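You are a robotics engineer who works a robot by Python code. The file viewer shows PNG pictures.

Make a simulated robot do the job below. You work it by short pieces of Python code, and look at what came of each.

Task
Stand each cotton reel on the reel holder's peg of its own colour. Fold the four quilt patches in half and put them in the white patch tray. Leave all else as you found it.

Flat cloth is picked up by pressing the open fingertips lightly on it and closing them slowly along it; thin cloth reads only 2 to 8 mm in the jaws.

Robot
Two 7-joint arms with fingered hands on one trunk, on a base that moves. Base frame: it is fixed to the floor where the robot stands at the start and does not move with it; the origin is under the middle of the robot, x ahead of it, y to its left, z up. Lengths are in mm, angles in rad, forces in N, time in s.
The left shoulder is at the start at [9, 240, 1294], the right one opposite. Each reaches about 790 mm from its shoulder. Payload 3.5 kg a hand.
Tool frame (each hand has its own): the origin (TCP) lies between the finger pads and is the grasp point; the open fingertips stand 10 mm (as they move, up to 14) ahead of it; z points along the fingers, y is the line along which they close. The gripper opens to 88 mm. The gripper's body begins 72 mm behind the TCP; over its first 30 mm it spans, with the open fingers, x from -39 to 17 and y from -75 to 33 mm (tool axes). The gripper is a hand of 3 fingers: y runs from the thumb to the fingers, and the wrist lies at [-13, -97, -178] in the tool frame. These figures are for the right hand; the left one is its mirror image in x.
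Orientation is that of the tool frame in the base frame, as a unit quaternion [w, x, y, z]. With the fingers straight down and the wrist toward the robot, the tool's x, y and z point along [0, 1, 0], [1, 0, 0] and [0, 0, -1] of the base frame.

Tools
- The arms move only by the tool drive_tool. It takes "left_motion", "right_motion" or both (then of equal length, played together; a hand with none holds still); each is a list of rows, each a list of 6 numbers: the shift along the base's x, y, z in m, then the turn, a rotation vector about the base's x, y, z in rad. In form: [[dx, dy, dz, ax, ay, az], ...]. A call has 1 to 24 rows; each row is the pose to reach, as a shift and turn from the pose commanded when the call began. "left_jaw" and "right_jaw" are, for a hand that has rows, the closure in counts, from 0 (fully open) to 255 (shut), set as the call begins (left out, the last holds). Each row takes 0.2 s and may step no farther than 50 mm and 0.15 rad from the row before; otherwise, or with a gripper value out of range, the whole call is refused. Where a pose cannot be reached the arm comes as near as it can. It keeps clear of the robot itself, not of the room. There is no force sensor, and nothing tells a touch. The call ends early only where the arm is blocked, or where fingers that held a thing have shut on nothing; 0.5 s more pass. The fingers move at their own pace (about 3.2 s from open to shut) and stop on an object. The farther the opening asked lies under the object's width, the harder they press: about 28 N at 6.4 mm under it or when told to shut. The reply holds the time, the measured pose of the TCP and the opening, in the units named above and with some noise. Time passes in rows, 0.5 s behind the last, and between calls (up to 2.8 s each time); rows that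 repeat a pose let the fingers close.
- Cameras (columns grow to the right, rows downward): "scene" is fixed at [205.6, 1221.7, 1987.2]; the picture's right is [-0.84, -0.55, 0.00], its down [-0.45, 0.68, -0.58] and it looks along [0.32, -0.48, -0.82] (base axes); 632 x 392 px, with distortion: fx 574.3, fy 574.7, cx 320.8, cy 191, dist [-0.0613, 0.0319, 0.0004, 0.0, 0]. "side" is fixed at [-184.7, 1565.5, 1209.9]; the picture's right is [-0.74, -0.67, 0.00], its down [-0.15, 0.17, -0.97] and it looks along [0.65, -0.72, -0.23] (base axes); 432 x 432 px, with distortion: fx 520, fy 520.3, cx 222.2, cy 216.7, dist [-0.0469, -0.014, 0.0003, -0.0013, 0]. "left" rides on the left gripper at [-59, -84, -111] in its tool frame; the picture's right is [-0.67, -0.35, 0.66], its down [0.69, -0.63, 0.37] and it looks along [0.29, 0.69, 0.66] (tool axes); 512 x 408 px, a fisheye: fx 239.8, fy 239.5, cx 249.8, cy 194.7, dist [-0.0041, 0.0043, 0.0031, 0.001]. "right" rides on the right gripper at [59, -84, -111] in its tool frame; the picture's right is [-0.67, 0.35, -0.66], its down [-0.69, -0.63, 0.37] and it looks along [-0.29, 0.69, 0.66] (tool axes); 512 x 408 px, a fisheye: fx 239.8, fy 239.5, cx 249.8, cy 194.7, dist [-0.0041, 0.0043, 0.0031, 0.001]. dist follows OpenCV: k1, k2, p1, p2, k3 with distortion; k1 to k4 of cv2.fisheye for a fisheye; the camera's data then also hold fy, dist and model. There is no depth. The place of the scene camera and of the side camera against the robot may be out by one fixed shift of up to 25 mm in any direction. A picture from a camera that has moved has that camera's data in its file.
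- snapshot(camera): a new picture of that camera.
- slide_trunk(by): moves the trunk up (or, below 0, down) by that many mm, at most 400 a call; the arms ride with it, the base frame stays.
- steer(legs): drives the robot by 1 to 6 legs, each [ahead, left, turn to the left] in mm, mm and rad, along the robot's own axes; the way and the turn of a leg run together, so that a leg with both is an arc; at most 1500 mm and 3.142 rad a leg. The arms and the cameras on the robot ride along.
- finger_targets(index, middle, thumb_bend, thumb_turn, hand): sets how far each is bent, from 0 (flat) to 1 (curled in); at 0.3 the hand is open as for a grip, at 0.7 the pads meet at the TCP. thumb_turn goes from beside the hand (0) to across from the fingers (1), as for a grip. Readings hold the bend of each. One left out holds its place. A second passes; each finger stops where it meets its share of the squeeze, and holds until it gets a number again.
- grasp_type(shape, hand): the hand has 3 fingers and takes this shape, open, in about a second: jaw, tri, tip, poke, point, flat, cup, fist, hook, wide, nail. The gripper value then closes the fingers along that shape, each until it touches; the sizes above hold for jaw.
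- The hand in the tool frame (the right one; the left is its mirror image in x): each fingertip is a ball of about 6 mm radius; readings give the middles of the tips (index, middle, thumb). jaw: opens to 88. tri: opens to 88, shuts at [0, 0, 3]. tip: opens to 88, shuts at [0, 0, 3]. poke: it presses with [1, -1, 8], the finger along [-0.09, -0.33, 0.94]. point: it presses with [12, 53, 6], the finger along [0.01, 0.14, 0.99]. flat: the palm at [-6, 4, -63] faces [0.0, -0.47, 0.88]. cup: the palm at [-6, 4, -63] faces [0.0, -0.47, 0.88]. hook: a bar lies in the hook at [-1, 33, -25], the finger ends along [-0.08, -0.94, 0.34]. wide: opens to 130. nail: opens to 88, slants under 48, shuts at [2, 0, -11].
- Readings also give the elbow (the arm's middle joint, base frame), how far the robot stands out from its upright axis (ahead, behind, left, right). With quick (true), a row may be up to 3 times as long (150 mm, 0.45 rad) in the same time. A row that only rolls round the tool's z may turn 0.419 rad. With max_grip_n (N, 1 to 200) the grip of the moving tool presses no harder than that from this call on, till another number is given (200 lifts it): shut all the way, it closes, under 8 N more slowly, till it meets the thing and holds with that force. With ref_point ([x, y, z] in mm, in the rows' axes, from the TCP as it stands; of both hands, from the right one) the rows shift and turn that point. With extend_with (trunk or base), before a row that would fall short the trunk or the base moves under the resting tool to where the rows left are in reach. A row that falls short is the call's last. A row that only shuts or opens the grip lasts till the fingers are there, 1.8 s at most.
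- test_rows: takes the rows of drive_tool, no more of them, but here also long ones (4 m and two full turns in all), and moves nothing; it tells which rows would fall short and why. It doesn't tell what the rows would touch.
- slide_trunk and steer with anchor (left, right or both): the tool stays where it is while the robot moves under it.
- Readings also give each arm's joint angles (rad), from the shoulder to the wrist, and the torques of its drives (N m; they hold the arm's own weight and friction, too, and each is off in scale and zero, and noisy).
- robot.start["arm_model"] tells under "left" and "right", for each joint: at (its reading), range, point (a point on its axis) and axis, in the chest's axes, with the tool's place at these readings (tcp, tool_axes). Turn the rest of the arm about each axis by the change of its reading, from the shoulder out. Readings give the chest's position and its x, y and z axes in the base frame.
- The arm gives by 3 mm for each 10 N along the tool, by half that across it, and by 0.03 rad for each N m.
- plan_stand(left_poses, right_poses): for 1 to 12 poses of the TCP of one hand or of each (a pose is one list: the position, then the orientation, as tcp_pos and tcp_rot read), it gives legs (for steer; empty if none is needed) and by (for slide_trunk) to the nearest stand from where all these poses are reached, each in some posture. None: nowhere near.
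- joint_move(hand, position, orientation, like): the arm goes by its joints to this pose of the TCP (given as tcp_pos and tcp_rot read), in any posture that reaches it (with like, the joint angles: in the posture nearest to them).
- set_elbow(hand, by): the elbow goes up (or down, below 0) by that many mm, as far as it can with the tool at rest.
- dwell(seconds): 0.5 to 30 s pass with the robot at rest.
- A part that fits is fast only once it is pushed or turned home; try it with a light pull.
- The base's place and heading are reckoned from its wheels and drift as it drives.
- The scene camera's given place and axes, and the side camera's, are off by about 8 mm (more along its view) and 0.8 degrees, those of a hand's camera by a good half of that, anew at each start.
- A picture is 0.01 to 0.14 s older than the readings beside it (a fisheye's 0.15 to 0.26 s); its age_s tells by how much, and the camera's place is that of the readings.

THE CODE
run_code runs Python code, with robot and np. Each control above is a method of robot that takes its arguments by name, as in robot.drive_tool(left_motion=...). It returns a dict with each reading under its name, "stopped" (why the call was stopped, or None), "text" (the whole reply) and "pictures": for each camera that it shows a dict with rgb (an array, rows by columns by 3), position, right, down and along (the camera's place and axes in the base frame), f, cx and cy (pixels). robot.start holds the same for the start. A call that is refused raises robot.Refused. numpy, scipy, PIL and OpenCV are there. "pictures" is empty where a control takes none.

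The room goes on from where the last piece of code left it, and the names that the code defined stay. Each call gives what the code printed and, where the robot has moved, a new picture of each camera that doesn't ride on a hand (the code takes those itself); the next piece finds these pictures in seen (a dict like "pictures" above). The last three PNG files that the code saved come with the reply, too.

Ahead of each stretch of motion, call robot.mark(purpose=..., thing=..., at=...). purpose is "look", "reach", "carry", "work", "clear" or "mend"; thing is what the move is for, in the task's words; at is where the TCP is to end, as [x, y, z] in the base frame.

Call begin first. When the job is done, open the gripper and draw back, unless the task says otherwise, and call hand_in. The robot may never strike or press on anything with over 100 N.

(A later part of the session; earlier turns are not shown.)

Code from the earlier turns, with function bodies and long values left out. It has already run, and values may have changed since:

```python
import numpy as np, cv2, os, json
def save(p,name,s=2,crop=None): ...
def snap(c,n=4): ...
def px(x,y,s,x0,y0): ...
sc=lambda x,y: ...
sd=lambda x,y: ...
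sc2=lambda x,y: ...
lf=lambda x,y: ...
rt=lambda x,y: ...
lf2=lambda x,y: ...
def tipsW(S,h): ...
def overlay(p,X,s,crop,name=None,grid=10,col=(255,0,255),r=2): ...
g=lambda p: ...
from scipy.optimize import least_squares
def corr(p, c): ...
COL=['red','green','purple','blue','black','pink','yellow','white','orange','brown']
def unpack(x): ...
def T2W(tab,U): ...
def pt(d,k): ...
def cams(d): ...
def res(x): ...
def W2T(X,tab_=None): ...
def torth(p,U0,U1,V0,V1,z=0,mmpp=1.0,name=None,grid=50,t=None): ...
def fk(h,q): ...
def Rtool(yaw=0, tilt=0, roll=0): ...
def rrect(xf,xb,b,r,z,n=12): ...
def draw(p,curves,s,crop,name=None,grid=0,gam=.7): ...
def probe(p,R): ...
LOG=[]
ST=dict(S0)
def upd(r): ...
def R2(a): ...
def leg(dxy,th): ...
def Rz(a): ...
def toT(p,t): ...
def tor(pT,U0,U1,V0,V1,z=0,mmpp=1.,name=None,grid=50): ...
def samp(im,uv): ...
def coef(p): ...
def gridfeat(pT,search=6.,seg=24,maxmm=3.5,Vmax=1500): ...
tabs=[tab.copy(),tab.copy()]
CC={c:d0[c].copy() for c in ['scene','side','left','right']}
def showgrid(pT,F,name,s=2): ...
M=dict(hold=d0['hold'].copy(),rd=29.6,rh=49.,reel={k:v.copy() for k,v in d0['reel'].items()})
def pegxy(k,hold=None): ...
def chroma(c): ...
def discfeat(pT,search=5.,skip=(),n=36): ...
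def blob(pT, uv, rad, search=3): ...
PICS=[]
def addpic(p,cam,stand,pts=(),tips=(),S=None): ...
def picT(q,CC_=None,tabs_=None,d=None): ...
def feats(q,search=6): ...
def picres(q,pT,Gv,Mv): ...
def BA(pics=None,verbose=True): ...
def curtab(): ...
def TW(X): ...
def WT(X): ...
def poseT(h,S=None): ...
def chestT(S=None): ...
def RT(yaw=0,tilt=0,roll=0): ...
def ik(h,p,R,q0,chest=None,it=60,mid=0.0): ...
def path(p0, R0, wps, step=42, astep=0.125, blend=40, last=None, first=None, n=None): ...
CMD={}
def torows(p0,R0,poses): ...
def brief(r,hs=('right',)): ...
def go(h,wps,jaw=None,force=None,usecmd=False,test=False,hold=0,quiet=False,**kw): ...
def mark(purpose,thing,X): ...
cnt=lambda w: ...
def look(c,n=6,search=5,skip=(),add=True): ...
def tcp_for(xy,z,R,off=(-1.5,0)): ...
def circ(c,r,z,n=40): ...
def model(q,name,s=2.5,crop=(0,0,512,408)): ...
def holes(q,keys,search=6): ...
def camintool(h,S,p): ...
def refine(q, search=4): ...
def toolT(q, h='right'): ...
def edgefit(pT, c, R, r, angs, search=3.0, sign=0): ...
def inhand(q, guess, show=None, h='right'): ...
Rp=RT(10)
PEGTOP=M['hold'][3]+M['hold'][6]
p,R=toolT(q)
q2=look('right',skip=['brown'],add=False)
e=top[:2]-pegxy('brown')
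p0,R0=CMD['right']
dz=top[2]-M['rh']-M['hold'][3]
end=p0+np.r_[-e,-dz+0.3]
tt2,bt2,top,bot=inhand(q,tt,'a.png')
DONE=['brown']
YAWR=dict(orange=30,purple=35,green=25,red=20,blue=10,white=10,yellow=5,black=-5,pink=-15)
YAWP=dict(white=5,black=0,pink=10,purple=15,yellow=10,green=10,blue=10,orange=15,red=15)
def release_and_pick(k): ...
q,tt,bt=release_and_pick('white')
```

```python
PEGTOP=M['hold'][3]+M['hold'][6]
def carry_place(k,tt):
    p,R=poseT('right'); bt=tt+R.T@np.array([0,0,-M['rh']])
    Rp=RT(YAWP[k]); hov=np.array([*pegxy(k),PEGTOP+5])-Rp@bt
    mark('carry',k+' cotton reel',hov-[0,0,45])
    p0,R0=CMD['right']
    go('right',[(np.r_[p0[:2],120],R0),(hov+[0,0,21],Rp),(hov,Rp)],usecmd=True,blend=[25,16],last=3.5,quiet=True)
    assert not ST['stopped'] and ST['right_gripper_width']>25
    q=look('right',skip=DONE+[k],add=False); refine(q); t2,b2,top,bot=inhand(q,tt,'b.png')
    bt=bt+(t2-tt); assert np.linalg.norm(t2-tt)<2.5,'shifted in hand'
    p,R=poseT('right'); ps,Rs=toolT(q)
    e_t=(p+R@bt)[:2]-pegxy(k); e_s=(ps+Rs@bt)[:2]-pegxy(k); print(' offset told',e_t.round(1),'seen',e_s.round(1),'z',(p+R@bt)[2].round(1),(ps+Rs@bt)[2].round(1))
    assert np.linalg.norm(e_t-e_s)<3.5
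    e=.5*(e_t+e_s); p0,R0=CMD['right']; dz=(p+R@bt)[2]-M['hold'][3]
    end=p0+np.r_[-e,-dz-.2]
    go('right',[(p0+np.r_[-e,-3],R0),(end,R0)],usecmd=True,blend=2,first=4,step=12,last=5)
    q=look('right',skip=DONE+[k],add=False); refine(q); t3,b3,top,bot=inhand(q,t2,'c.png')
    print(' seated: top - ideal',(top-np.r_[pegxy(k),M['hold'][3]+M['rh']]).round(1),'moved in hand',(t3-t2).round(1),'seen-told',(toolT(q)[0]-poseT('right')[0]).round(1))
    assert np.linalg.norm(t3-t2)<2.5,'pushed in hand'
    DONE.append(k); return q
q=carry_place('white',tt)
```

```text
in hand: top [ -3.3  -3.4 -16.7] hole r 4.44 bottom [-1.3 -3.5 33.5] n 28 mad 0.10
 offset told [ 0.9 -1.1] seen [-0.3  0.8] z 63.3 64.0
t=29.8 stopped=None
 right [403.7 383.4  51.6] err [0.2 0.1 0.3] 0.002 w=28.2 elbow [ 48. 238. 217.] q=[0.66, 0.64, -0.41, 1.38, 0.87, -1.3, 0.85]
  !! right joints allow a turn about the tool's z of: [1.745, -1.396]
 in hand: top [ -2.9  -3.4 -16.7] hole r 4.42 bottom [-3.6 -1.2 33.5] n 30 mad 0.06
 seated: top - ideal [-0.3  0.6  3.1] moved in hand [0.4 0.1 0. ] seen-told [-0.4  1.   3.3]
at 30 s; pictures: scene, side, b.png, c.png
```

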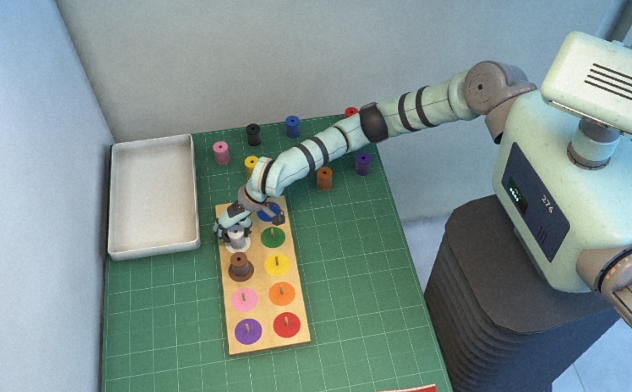

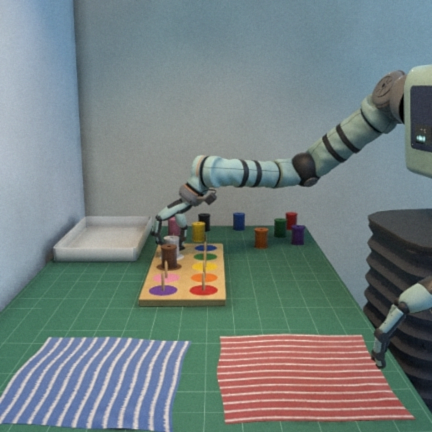

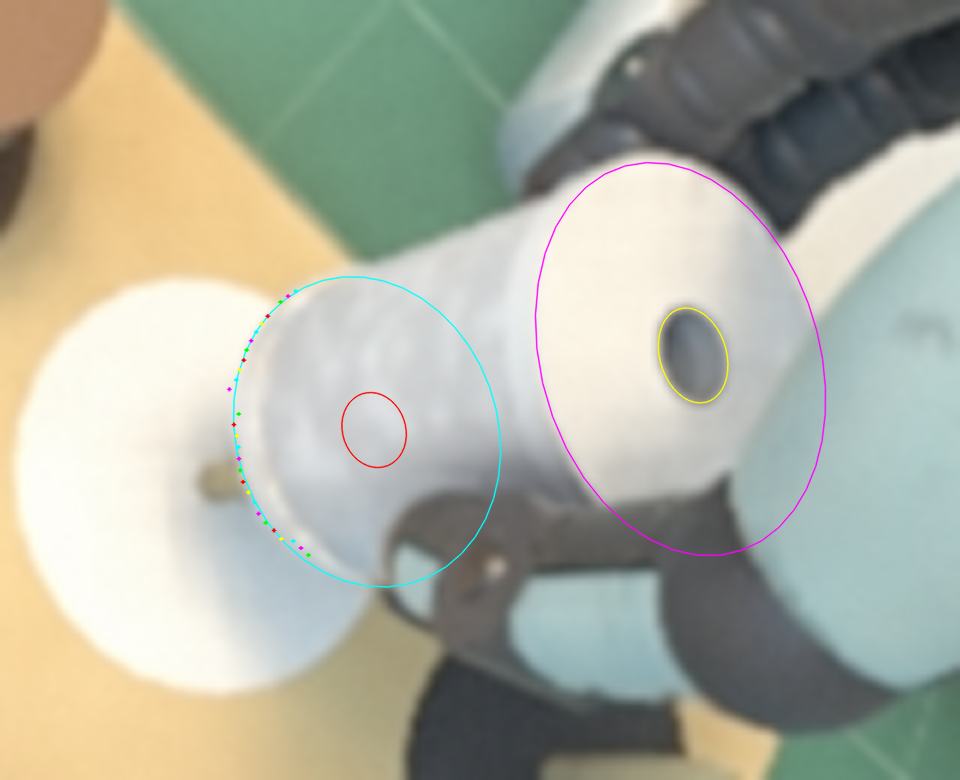

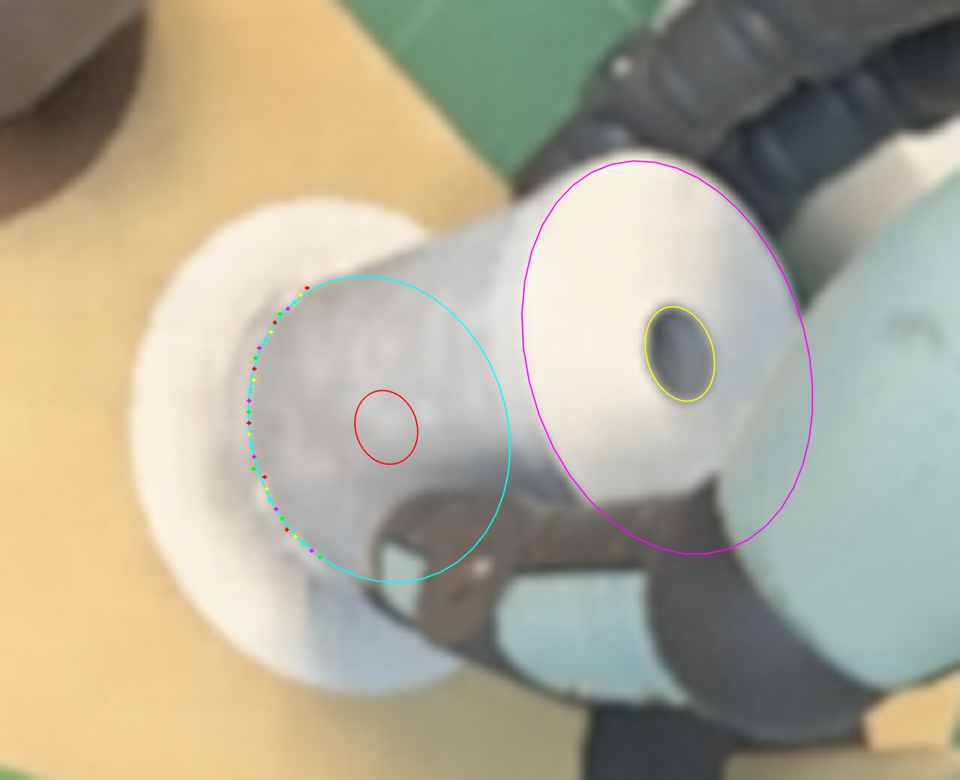

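```python
q,tt,bt=release_and_pick('black')
```

```text
black arrived [ 0.4 -0.2  0.2]
t=37.0 stopped=None
 right [326.4  57.7  33.2] err [ 0.2 -0.2  0.2] 0.005 w=30.9 elbow [-48. 127. 249.] q=[0.29, 0.98, 0.01, 1.12, 1.3, -1.0, 0.14]
  !! right joints allow a turn about the tool's z of: [1.92, -0.698]
 seen-told [0.2 0.9 0.4] 25 10
 in hand: top [ -2.9  -1.3 -17. ] hole r 4.49 bottom [-2.4 -1.8 33.2] n 29 mad 0.10
at 37 s; pictures: scene, side, a.png
```

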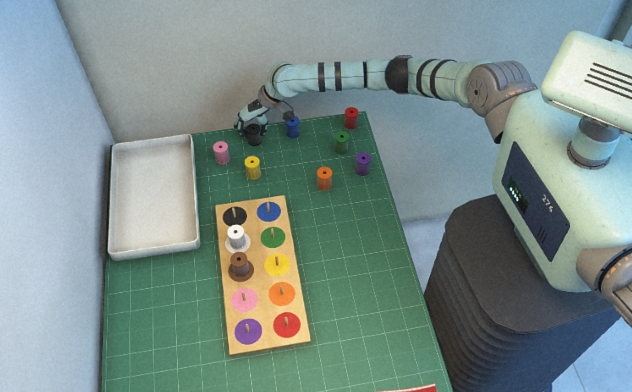

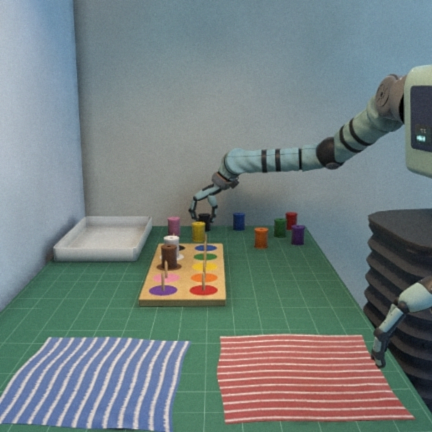

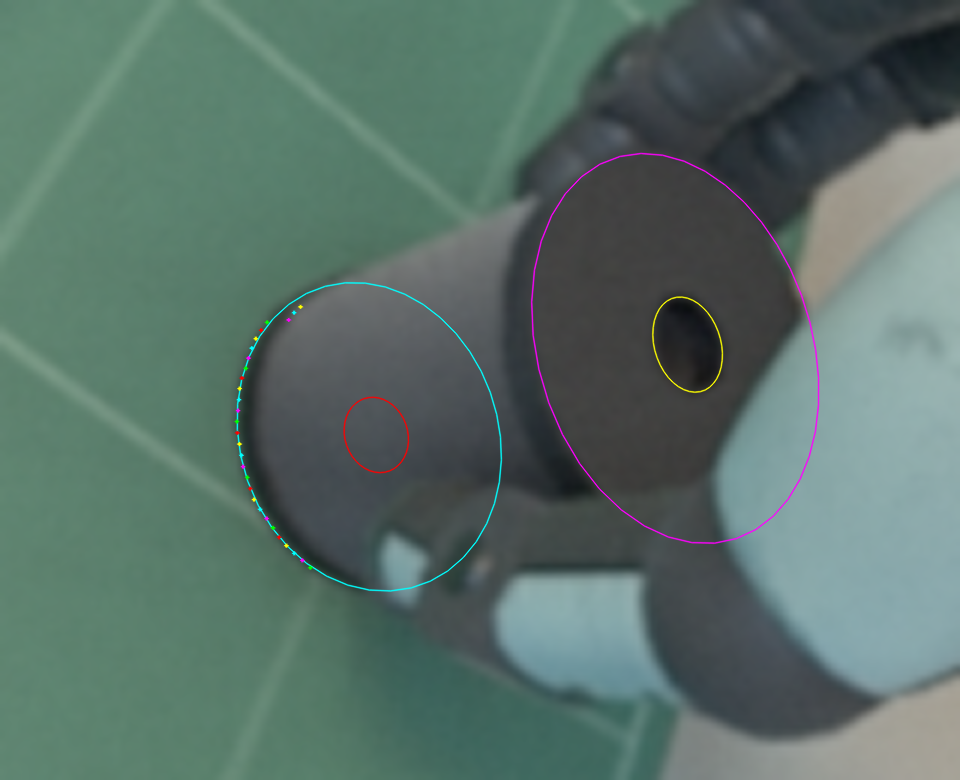

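```python
q=carry_place('black',tt)
q,tt,bt=release_and_pick('pink')
```

```text
in hand: top [ -3.  -2. -17.] hole r 4.49 bottom [-4.9 -0.3 33.2] n 28 mad 0.06
 offset told [-0.   0.5] seen [-0.6  2.2] z 63.5 65.2
t=41.5 stopped=None
 right [402.2 308.4  51.4] err [0.1 1.3 0.6] 0.005 w=29.6 elbow [ 31. 205. 225.] q=[0.59, 0.74, -0.34, 1.36, 0.92, -1.24, 0.79]
  !! right joints allow a turn about the tool's z of: [1.745, -1.222]
 in hand: top [ -6.7  -0.2 -17. ] hole r 3.97 bottom [-4.8 -0.8 33.2] n 30 mad 0.08
 seated: top - ideal [ 1.2 -2.8  0.5] moved in hand [-3.7  1.8 -0. ] seen-told [-0.3  1.3  0.7]
Traceback (most recent call last):
  File "code25", line 2, in <module>
    q=carry_place('black',tt)
  File "code23", line 20, in carry_place
    assert np.linalg.norm(t3-t2)<2.5,'pushed in hand'
           ^^^^^^^^^^^^^^^^^^^^^^^^^
AssertionError: pushed in hand
at 42 s; pictures: scene, side, b.png, c.png
```

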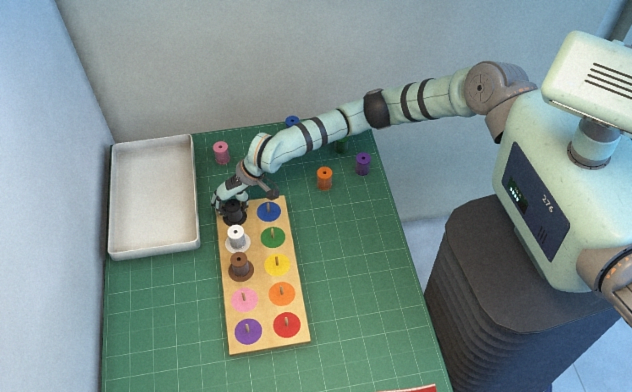

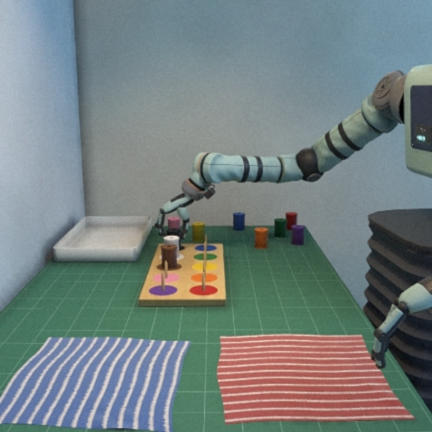

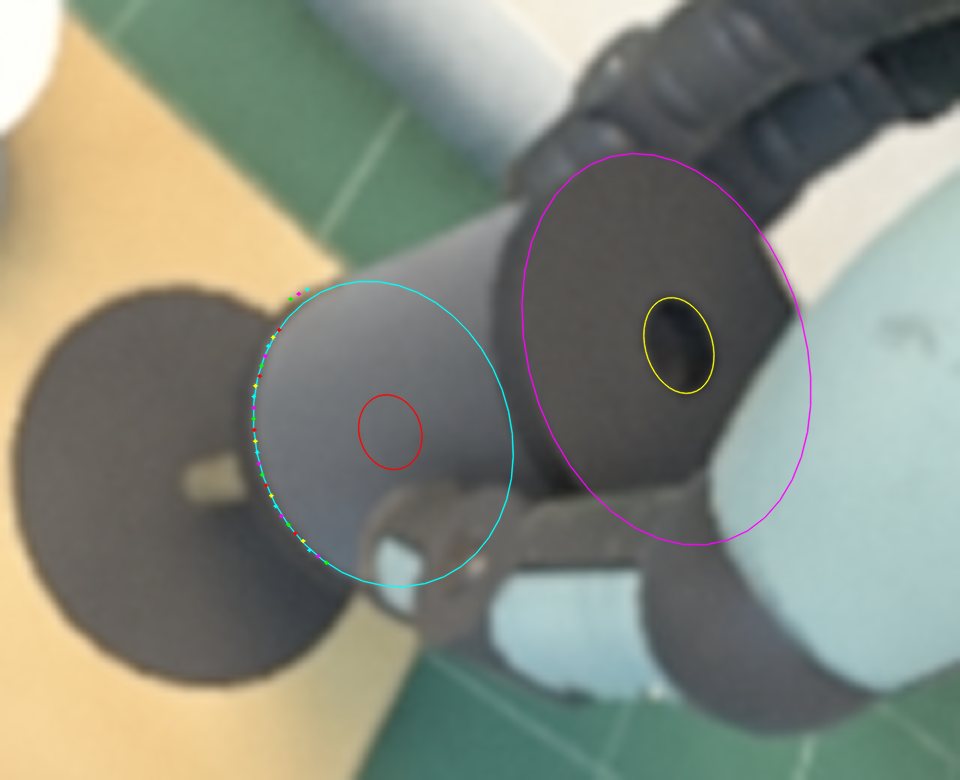

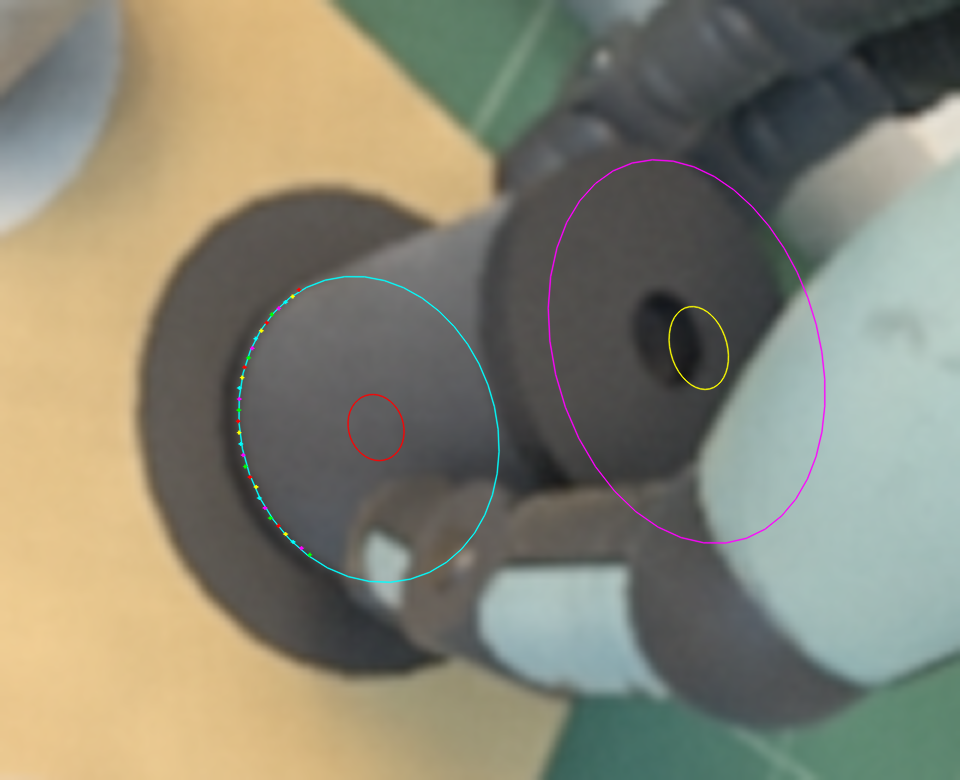

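```python
def inhand(q,guess,show=None,h='right'):
    pT=picT(q); p,R=toolT(q,h); top0=p+R@guess; n=R[:,2]; starts=[top0]+[top0+R[:,:2]@np.array(a) for a in [(1.5,0),(-1.5,0),(0,1.5),(0,-1.5),(0,-3)]]
    b=blob(pT,proj(pT,top0)[0],4.2*240/np.linalg.norm(top0-pT['position']),8)
    if b is not None:
        rr=ray(pT,b)[0]; starts.append(pT['position']+rr*((top0-pT['position'])@n)/(rr@n))
    best=None
    for top in starts:
        for it in range(2):
            E,D,U1=edgefit(pT,top,R,4.45,np.linspace(0,2*np.pi,24,endpoint=False),1.5,1)
            if len(D)<6: break
            s=least_squares(lambda x:E@x-D,np.zeros(2),loss='cauchy',f_scale=.15); top=top+R[:,:2]@s.x
        else:
            sc_=(np.abs(s.fun)<.25).sum()
            if best is None or sc_>best[0]: best=(sc_,top)
    top=best[1]; bot=top+n*M['rh']; tt,bt=R.T@(top-p),R.T@(bot-p)
    print(' in hand: top',tt.round(2),'inliers',best[0])
    if show:
        cr=lambda c,r:np.array([c+r*(R[:,0]*np.cos(a)+R[:,1]*np.sin(a)) for a in np.linspace(0,2*np.pi,41)])
        u=proj(pT,(top+bot)/2)[0]
        draw(pT,[cr(top,18.6),cr(bot,18.6),cr(top,4.45)],4,(u[0]-85,u[1]-65,u[0]+75,u[1]+65),show,gam=.7)
    return tt,bt,top,bot
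q=look('right',skip=DONE+['black'],add=False); refine(q); t3,b3,top,bot=inhand(q,tt,'c.png'); print(top-np.r_[pegxy('black'),M['hold'][3]+M['rh']])
assert np.linalg.norm(top[:2]-pegxy('black'))<2.5
DONE.append('black')
q,tt,bt=release_and_pick('pink')
```

```text
in hand: top [ -3.  -2. -17.] inliers 23
[-0.6  0.9  0.5]
pink arrived [0.5 0.2 0.4]
t=47.4 stopped=None
 right [417.4 104.9  33.7] err [0.5 0.5 0.7] 0.007 w=29.6 elbow [ 43. 183. 262.] q=[0.67, 0.85, -0.19, 0.79, 1.03, -0.96, 0.4]
  !! right joints allow a turn about the tool's z of: [1.047, -0.349]
 seen-told [-0.1  0.9  0.3] 16 0
 in hand: top [ -3.1  -1.3 -16.5] inliers 24
at 47 s; pictures: scene, side, c.png, a.png
```

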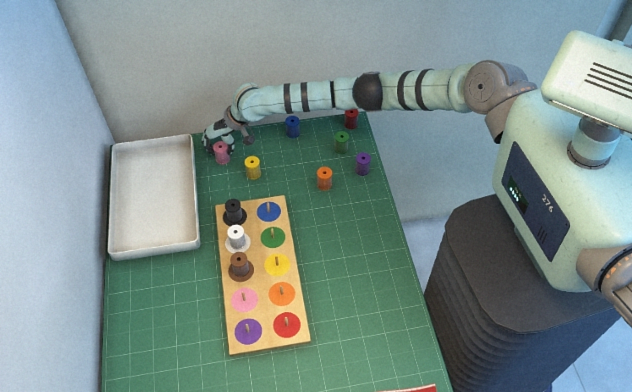

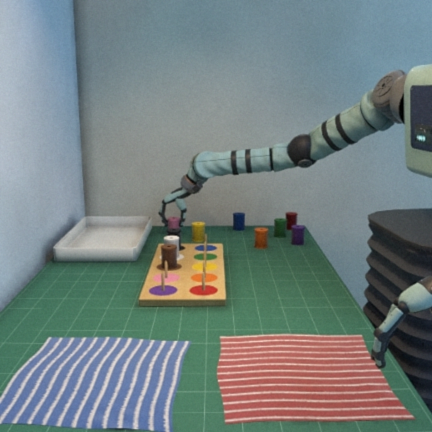

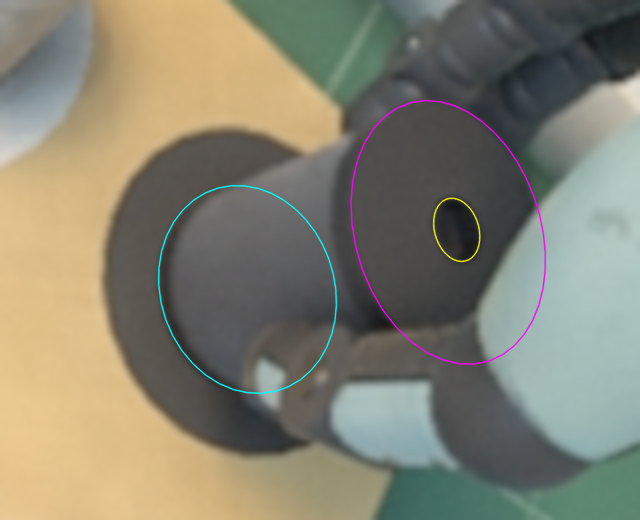

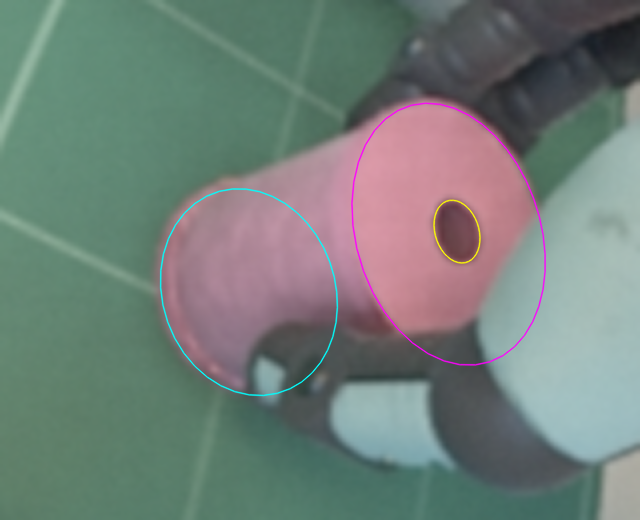

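```python
def go(h,wps,jaw=None,force=None,usecmd=False,test=False,hold=0,quiet=False,**kw):
    p0,R0=CMD[h] if usecmd else poseT(h)
    ps=path(p0,R0,wps,**kw) if wps else []; ps+= [ps[-1] if ps else (p0,R0)]*hold
    rows=torows(p0,R0,ps); assert len(rows)<=24,len(rows)
    if wps:
        t=robot.test_rows(**{h+'_motion':rows})['text']
        if test: print(len(rows),t); return ps
        assert 'every row is in reach' in t,t
    a={h+'_motion':rows}
    if jaw is not None: a[h+'_jaw']=int(jaw)
    if force is not None: a['max_grip_n']=force
    r=upd(robot.drive_tool(**a)); CMD[h]=ps[-1]
    if not quiet or r['stopped']: brief(r,(h,))
    return r
YAWR['purple']=38
q=carry_place('pink',tt)
q,tt,bt=release_and_pick('purple')
```

```text
in hand: top [ -3.4  -1.3 -16.5] inliers 24
 offset told [0.8 0.6] seen [0.3 1.7] z 63.9 63.7
t=53.5 stopped=None
 right [401.2 532.8  51.5] err [0.4 0.6 0.6] 0.007 w=28.6 elbow [ 83. 321. 219.] q=[0.84, 0.41, -0.6, 1.28, 0.75, -1.35, 1.02]
  !! right joints allow a turn about the tool's z of: [1.396, -1.396]
 in hand: top [ -2.8  -1.5 -16.5] inliers 24
 seated: top - ideal [-0.8 -0.3 -0.1] moved in hand [ 0.5 -0.2  0. ] seen-told [-0.4  0.3  0.4]
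purple arrived [1.  0.3 0.4]
t=61.4 stopped=None
 right [ 58.8 208.   33.4] err [0.9 0.3 0.4] 0.006 w=27.9 elbow [-286.  109.  288.] q=[-0.69, 0.94, 0.29, 2.1, 1.61, -0.94, -0.41]
  !! right joints allow a turn about the tool's z of: [1.92, -4.014]
 seen-told [ 0.5 -0.3  0.4] 65 21
 in hand: top [  0.1  -2.8 -16.8] inliers 24
at 61 s; pictures: scene, side, b.png, c.png, a.png
```

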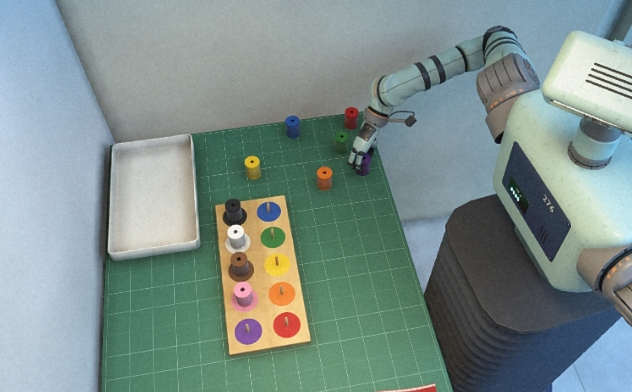

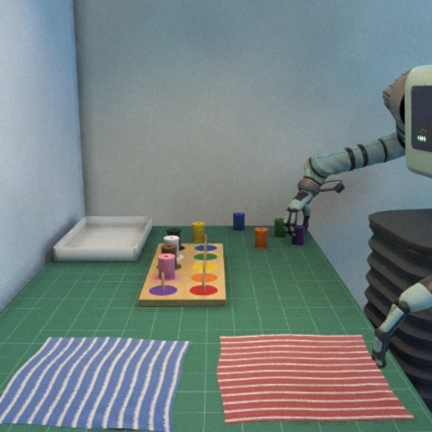

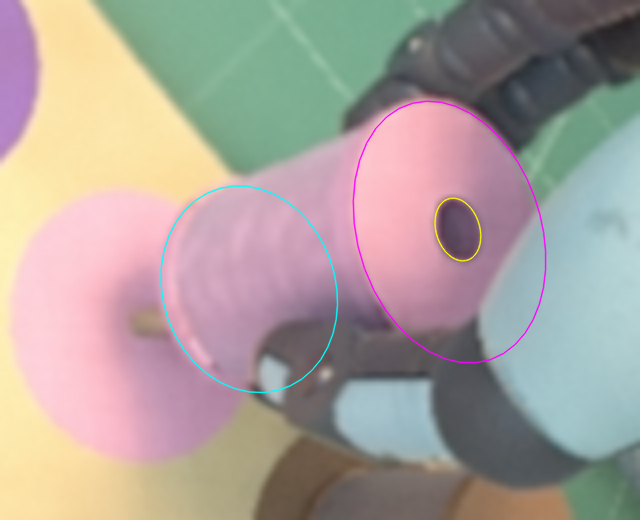

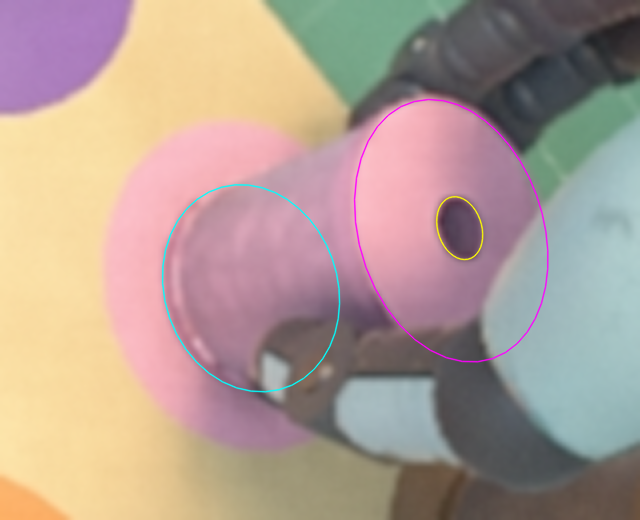

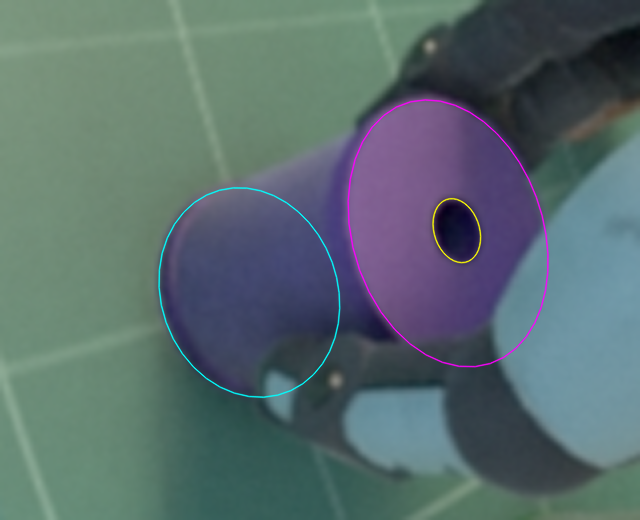

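```python
q=carry_place('purple',tt)
q,tt,bt=release_and_pick('yellow')
```

```text
in hand: top [ -1.   -2.7 -16.8] inliers 24
 offset told [ 1.5 -1.1] seen [0.8 0.1] z 63.2 63.3
t=67.9 stopped=None
 right [403.  607.1  51.7] err [0.6 0.6 0.4] 0.003 w=28.2 elbow [103. 370. 239.] q=[0.97, 0.29, -0.71, 1.1, 0.75, -1.27, 1.0]
  !! right joints allow a turn about the tool's z of: [1.047, -1.047]
 in hand: top [ -0.2  -2.5 -16.8] inliers 24
 seated: top - ideal [-0.2  1.1  1.3] moved in hand [0.9 0.2 0. ] seen-told [-0.3  0.1  1.3]
yellow arrived [0.6 0.5 0.1]
t=75.7 stopped=None
 right [341.6 170.3  33.1] err [0.6 0.7 0.1] 0.005 w=31.3 elbow [-39. 128. 253.] q=[0.33, 1.01, -0.23, 1.36, 1.24, -0.97, 0.35]
  !! right joints allow a turn about the tool's z of: [2.269, -1.047]
 seen-told [-0.2  1.1  0.6] 24 49
 in hand: top [ -3.2  -1.6 -17.1] inliers 24
at 76 s; pictures: scene, side, b.png, c.png, a.png
```

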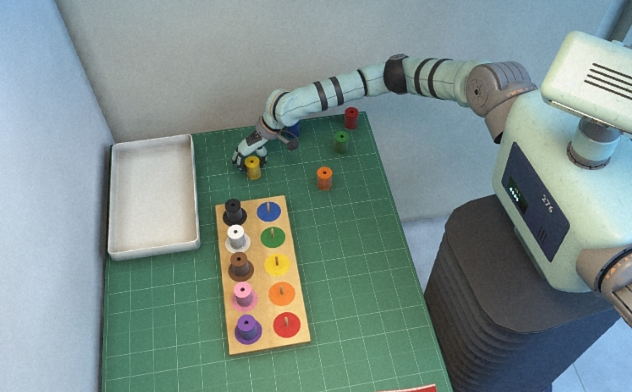

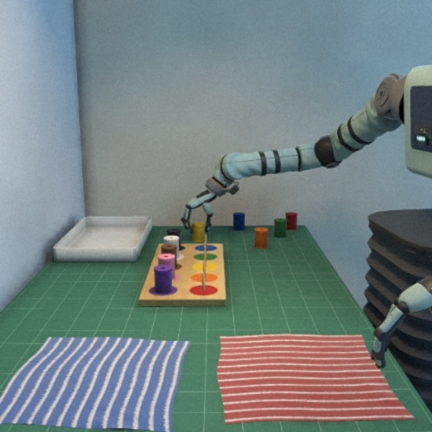

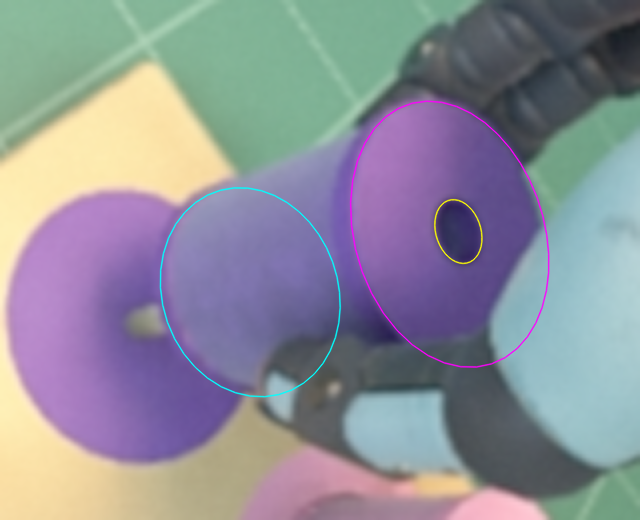

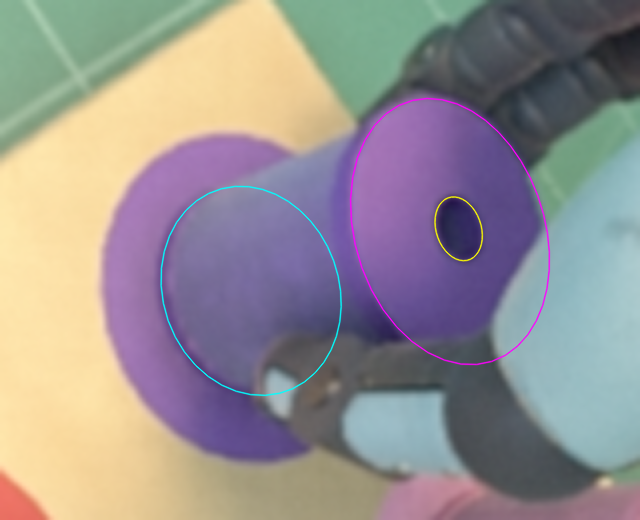

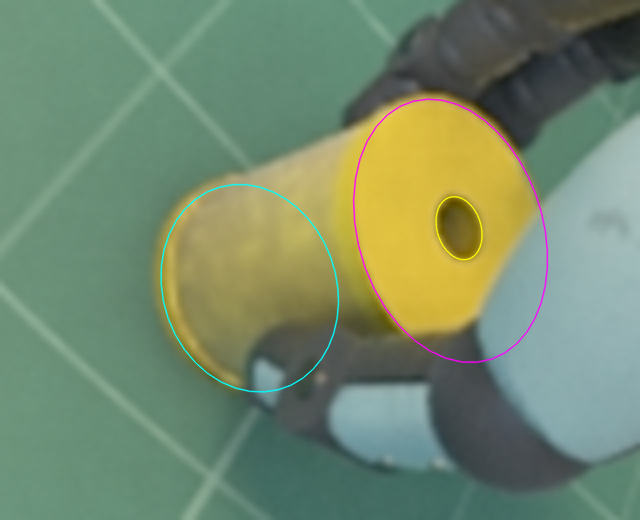

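```python
q=carry_place('yellow',tt)
q,tt,bt=release_and_pick('blue')
```

```text
in hand: top [ -5.4  -2.1 -17.1] inliers 5
 offset told [ 0.6 -2.2] seen [ 0.6 -1.1] z 63.1 63.8
t=81.3 stopped=None
 right [317.  463.2  51.9] err [-0.5  2.6  0.8] 0.002 w=25.8 elbow [ 27. 223. 207.] q=[0.59, 0.69, -0.62, 1.76, 0.83, -1.46, 1.18]
  !! right joints allow a turn about the tool's z of: [2.094, -2.618]
 in hand: top [ -5.2  -2.2 -17.1] inliers 6
 seated: top - ideal [-1.5  2.3  0.6] moved in hand [ 0.2 -0.  -0. ] seen-told [-0.4  0.1  0.1]
blue arrived [0.7 0.5 0.4]
t=89.0 stopped=None
 right [218.9  48.6  33.5] err [0.8 0.5 0.5] 0.002 w=28.6 elbow [-145.   83.  288.] q=[-0.16, 1.16, 0.09, 1.39, 1.7, -0.85, -0.23]
  !! right joints allow a turn about the tool's z of: [2.967, -1.222]
 seen-told [0.2 0.2 0.2] 57 12
 in hand: top [ -3.9  -1.1 -16.7] inliers 24
at 89 s; pictures: scene, side, b.png, c.png, a.png
```

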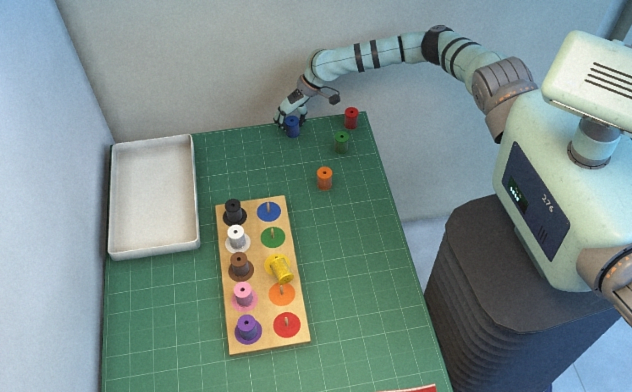

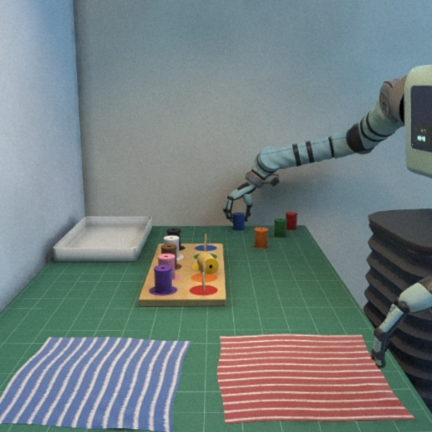

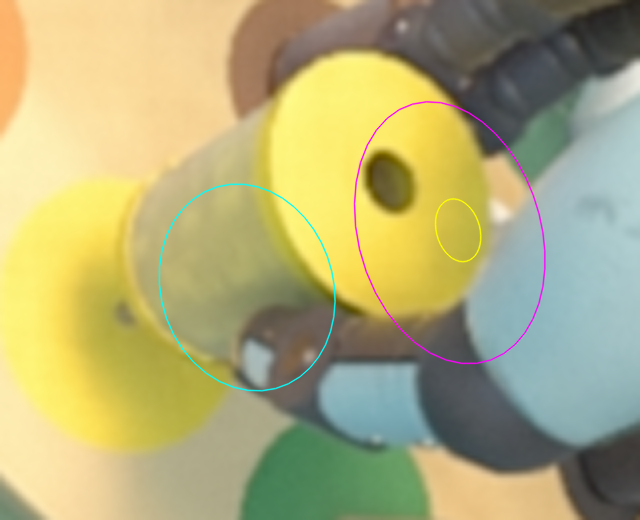

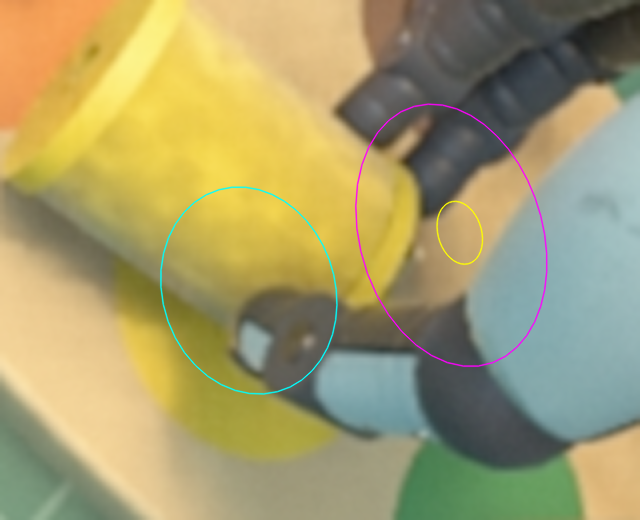

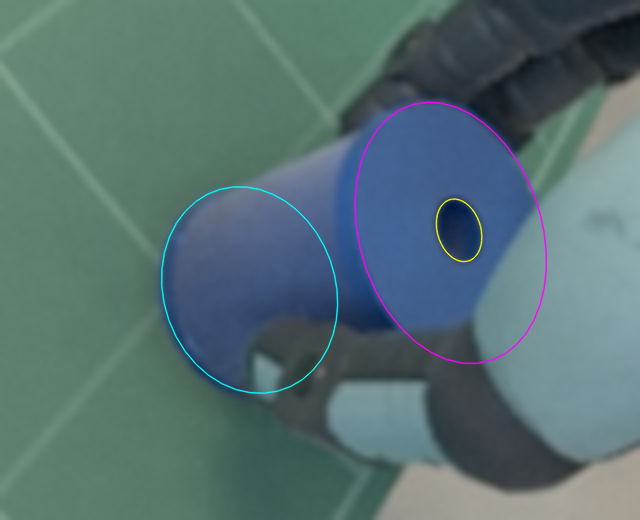

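```python
DONE.remove('yellow')
for L in LOG[2:]:
    print(L['time'],L['right_gripper_width'],L['right_fingertips'],L['right_bend'],poseT('right',L)[0].round(0))
Ps={c:snap(c,8) for c in ['scene','side']}
save(Ps['scene'],'a.png',8,(215,195,320,325),10); save(Ps['side'],'b.png',10,(140,220,240,310),10)
```

```text
9.7 62.6 [[4.4, 36.6, 3.2], [-9.8, 37.5, 2.9], [0.2, -37.9, 4.0]] [0.42, 0.42, 0.41, 0.99] [154. 341.  86.]
11.0 62.6 [[4.4, 36.6, 3.2], [-9.8, 37.5, 2.9], [0.2, -37.9, 4.0]] [0.42, 0.42, 0.41, 0.99] [156. 344.  33.]
13.0 30.6 [[4.9, 19.8, 2.9], [-8.8, 20.0, 2.9], [-0.5, -24.2, 2.5]] [0.58, 0.58, 0.55, 1.0] [155. 343.  33.]
16.3 28.9 [[4.9, 19.8, 2.9], [-11.1, 20.0, 3.2], [-0.2, -24.0, 2.1]] [0.58, 0.58, 0.55, 1.0] [401. 457.  97.]
18.0 28.9 [[4.9, 19.8, 2.9], [-9.4, 18.7, 4.0], [-0.2, -24.0, 2.1]] [0.58, 0.58, 0.55, 1.0] [403. 455.  52.]
19.3 59.8 [[4.8, 35.1, 4.5], [-9.8, 35.0, 4.4], [-0.4, -35.5, 3.7]] [0.44, 0.43, 0.43, 0.99] [402. 455.  51.]
22.6 60.2 [[4.8, 35.1, 4.5], [-9.8, 35.0, 4.4], [-0.4, -35.5, 3.7]] [0.44, 0.43, 0.42, 0.99] [267. 185.  34.]
24.7 28.6 [[5.1, 16.7, 2.6], [-9.7, 18.4, 3.9], [0.1, -25.0, 2.6]] [0.6, 0.59, 0.55, 1.0] [267. 186.  34.]
28.3 28.2 [[5.1, 16.7, 2.6], [-9.7, 18.4, 3.9], [-0.7, -25.1, 3.0]] [0.6, 0.59, 0.55, 1.0] [405. 383.  97.]
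29.8 28.2 [[5.1, 16.7, 2.6], [-9.7, 18.4, 3.9], [-0.2, -24.9, 2.6]] [0.6, 0.59, 0.55, 1.0] [404. 383.  52.]
31.3 59.2 [[5.0, 34.7, 3.5], [-10.3, 34.2, 2.3], [0.0, -35.7, 3.0]] [0.44, 0.44, 0.43, 0.99] [404. 383.  52.]
35.1 58.5 [[5.0, 34.7, 3.5], [-10.3, 34.2, 2.3], [0.0, -35.7, 3.0]] [0.44, 0.44, 0.43, 0.99] [327.  58.  33.]
37.0 30.9 [[4.9, 18.4, 3.3], [-9.9, 19.8, 3.1], [0.0, -24.1, 2.7]] [0.59, 0.57, 0.55, 1.0] [326.  58.  33.]
39.9 29.6 [[5.1, 18.8, 3.7], [-8.2, 20.1, 2.8], [-0.7, -23.9, 1.8]] [0.58, 0.57, 0.55, 1.0] [402. 309.  97.]
41.5 29.6 [[5.1, 18.8, 3.7], [-8.2, 20.1, 2.8], [-0.7, -23.9, 1.8]] [0.58, 0.57, 0.55, 1.0] [402. 308.  51.]
42.9 57.8 [[5.2, 34.6, 4.1], [-8.5, 34.5, 3.0], [0.5, -36.7, 2.6]] [0.44, 0.44, 0.44, 1.0] [402. 308.  52.]
45.4 57.8 [[5.2, 34.6, 4.1], [-8.5, 34.5, 3.0], [0.5, -36.7, 2.6]] [0.44, 0.44, 0.44, 1.0] [417. 105.  33.]
47.4 29.6 [[5.0, 19.0, 4.3], [-9.7, 20.4, 2.8], [-0.4, -23.9, 2.1]] [0.58, 0.57, 0.55, 1.0] [417. 105.  34.]
51.8 28.6 [[4.7, 18.7, 3.1], [-9.1, 20.1, 2.6], [-0.4, -23.9, 2.1]] [0.58, 0.57, 0.55, 1.0] [402. 534.  98.]
53.5 28.6 [[4.7, 18.7, 3.1], [-9.1, 20.1, 2.6], [-0.4, -23.9, 2.1]] [0.58, 0.58, 0.55, 1.0] [401. 533.  52.]
54.8 58.8 [[4.4, 34.6, 4.6], [-9.8, 35.0, 4.3], [0.2, -35.4, 2.5]] [0.44, 0.44, 0.44, 0.99] [401. 533.  51.]
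59.4 59.5 [[4.4, 34.6, 4.6], [-9.8, 35.0, 4.3], [0.2, -35.4, 2.5]] [0.44, 0.44, 0.43, 0.99] [ 59. 208.  33.]
61.4 27.9 [[6.2, 18.2, 2.2], [-10.2, 16.4, 2.9], [0.2, -24.7, 3.3]] [0.59, 0.6, 0.54, 1.0] [ 59. 208.  33.]
66.3 28.6 [[5.6, 17.9, 2.0], [-8.9, 18.8, 3.9], [-1.2, -25.6, 2.3]] [0.59, 0.59, 0.55, 1.0] [405. 606.  97.]
67.9 28.2 [[4.9, 18.6, 3.4], [-8.9, 18.8, 3.9], [0.5, -25.1, 1.7]] [0.58, 0.59, 0.55, 1.0] [403. 607.  52.]
69.3 59.5 [[5.1, 35.2, 3.7], [-10.2, 34.8, 3.3], [-0.1, -36.6, 2.9]] [0.43, 0.44, 0.43, 0.99] [403. 607.  52.]
73.6 59.5 [[5.1, 35.2, 3.7], [-10.2, 34.8, 3.3], [-0.1, -36.6, 2.9]] [0.43, 0.44, 0.43, 0.99] [342. 170.  33.]
75.7 31.3 [[4.9, 19.5, 2.2], [-10.4, 20.0, 2.5], [0.3, -23.8, 1.6]] [0.58, 0.57, 0.54, 1.0] [342. 170.  33.]
79.6 28.2 [[6.3, 20.0, 3.9], [-9.4, 16.8, 2.1], [0.6, -23.6, 3.2]] [0.57, 0.6, 0.55, 1.0] [319. 459.  96.]
81.3 25.8 [[5.1, 18.1, 5.0], [-8.8, 14.5, 2.1], [2.0, -22.4, 2.2]] [0.59, 0.63, 0.56, 1.0] [317. 463.  52.]
82.8 58.5 [[5.5, 34.5, 2.1], [-9.1, 34.7, 3.1], [-0.5, -36.0, 3.3]] [0.44, 0.44, 0.43, 0.99] [318. 461.  52.]
86.9 58.8 [[5.5, 34.5, 2.1], [-9.1, 34.7, 3.1], [-0.5, -36.0, 3.3]] [0.44, 0.44, 0.43, 0.99] [219.  49.  33.]
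89.0 28.6 [[4.6, 18.5, 2.9], [-10.2, 18.8, 4.7], [-0.2, -23.8, 2.0]] [0.59, 0.57, 0.55, 1.0] [219.  49.  34.]
at 89 s; pictures: a.png, b.png
```

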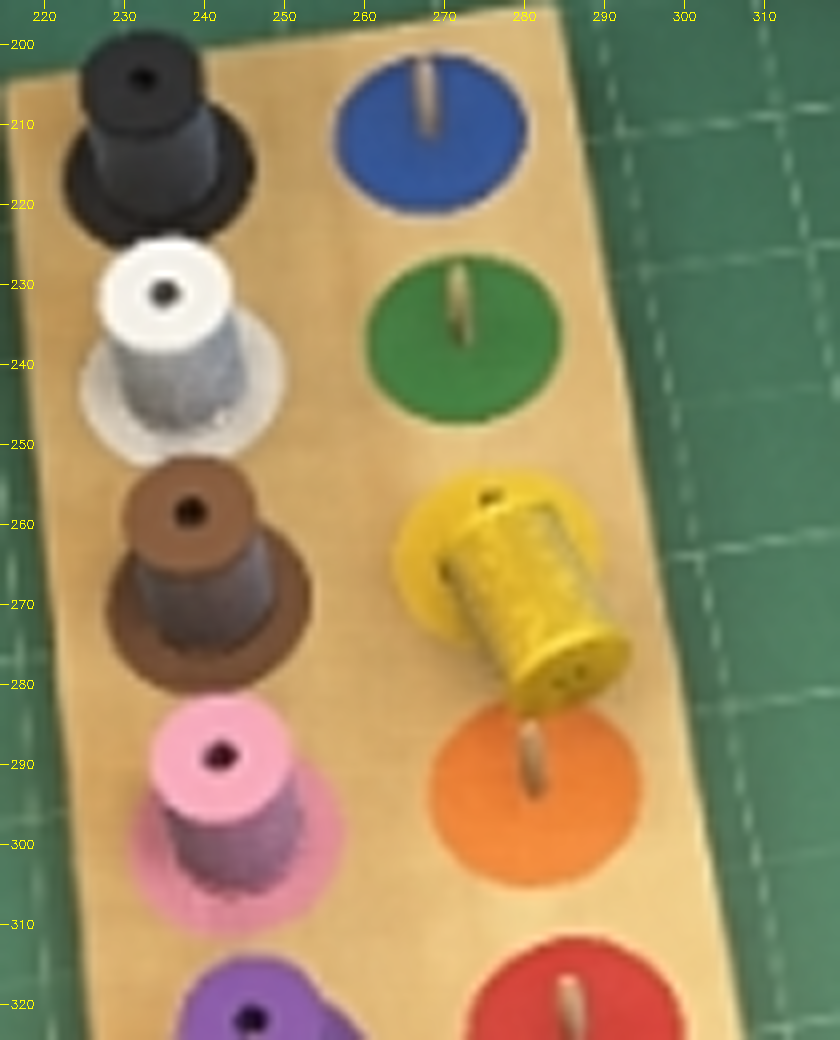

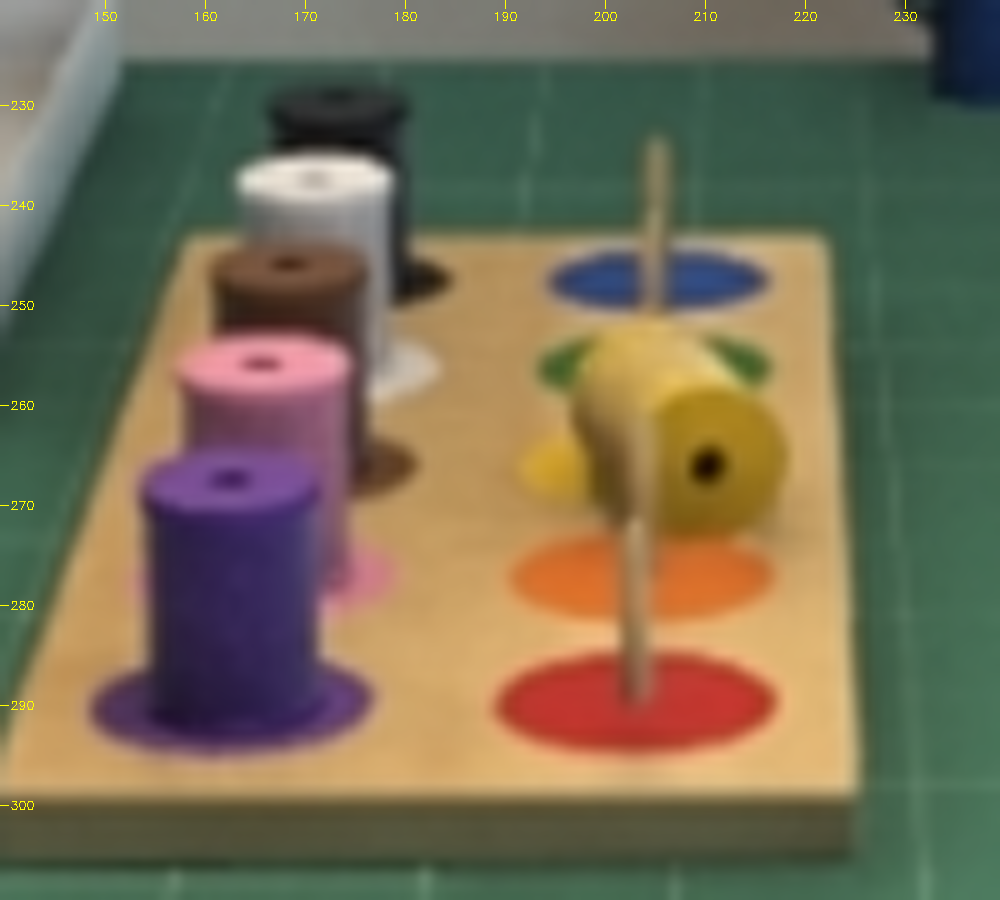

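```python
import inspect
_inh=inhand
def inhand(q,guess,show=None,h='right'):
    pT=picT(q); p,R=toolT(q,h); top0=p+R@guess; n=R[:,2]; starts=[top0]+[top0+R[:,:2]@np.array(a) for a in [(1.5,0),(-1.5,0),(0,1.5),(0,-1.5),(0,-3)]]
    b=blob(pT,proj(pT,top0)[0],4.2*240/np.linalg.norm(top0-pT['position']),8)
    if b is not None:
        rr=ray(pT,b)[0]; starts.append(pT['position']+rr*((top0-pT['position'])@n)/(rr@n))
    best=(0,top0)
    for top in starts:
        for it in range(2):
            E,D,U1=edgefit(pT,top,R,4.45,np.linspace(0,2*np.pi,24,endpoint=False),1.5,1)
            if len(D)<6: break
            s=least_squares(lambda x:E@x-D,np.zeros(2),loss='cauchy',f_scale=.15); top=top+R[:,:2]@s.x
        else:
            sc_=(np.abs(s.fun)<.25).sum()
            if sc_>best[0]: best=(sc_,top)
    top=best[1]; bot=top+n*M['rh']; tt,bt=R.T@(top-p),R.T@(bot-p)
    print(' in hand: top',tt.round(2),'inliers',best[0],'tips',q['S'][h+'_fingertips'])
    if show:
        cr=lambda c,r:np.array([c+r*(R[:,0]*np.cos(a)+R[:,1]*np.sin(a)) for a in np.linspace(0,2*np.pi,41)])
        u=proj(pT,(top+bot)/2)[0]
        draw(pT,[cr(top,18.6),cr(bot,18.6),cr(top,4.45)],4,(u[0]-85,u[1]-65,u[0]+75,u[1]+65),show,gam=.7)
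    assert best[0]>=17,'hole not where expected'
    return tt,bt,top,bot
q=look('right',skip=DONE+['yellow'],add=False); refine(q); tt,bt,_,_=inhand(q,tt)
q=carry_place('blue',tt)
qy=q; model(q,'a.png')
```

```text
in hand: top [ -3.9  -1.2 -16.7] inliers 24 tips [[4.6, 18.5, 2.9], [-10.2, 18.8, 4.7], [-0.2, -23.8, 2.0]]
 in hand: top [ -3.8  -2.  -16.7] inliers 24 tips [[4.7, 17.0, 3.8], [-9.3, 18.9, 3.0], [0.4, -23.3, 2.9]]
 offset told [0. 1.] seen [-0.7  1.7] z 63.3 64.5
t=93.6 stopped=None
 right [318.  309.6  51.8] err [0.4 1.  0.5] 0.002 w=27.9 elbow [-27. 140. 246.] q=[0.38, 0.98, -0.42, 1.73, 1.02, -1.16, 0.83]
  !! right joints allow a turn about the tool's z of: [2.618, -4.363]
 in hand: top [ -3.9  -2.2 -16.7] inliers 24 tips [[4.7, 17.0, 3.8], [-9.3, 18.9, 3.0], [0.4, -23.3, 2.9]]
 seated: top - ideal [-0.4  0.2  2.8] moved in hand [-0.  -0.1  0. ] seen-told [-0.2  0.6  2.8]
at 94 s; pictures: scene, side, b.png, c.png, a.png
```

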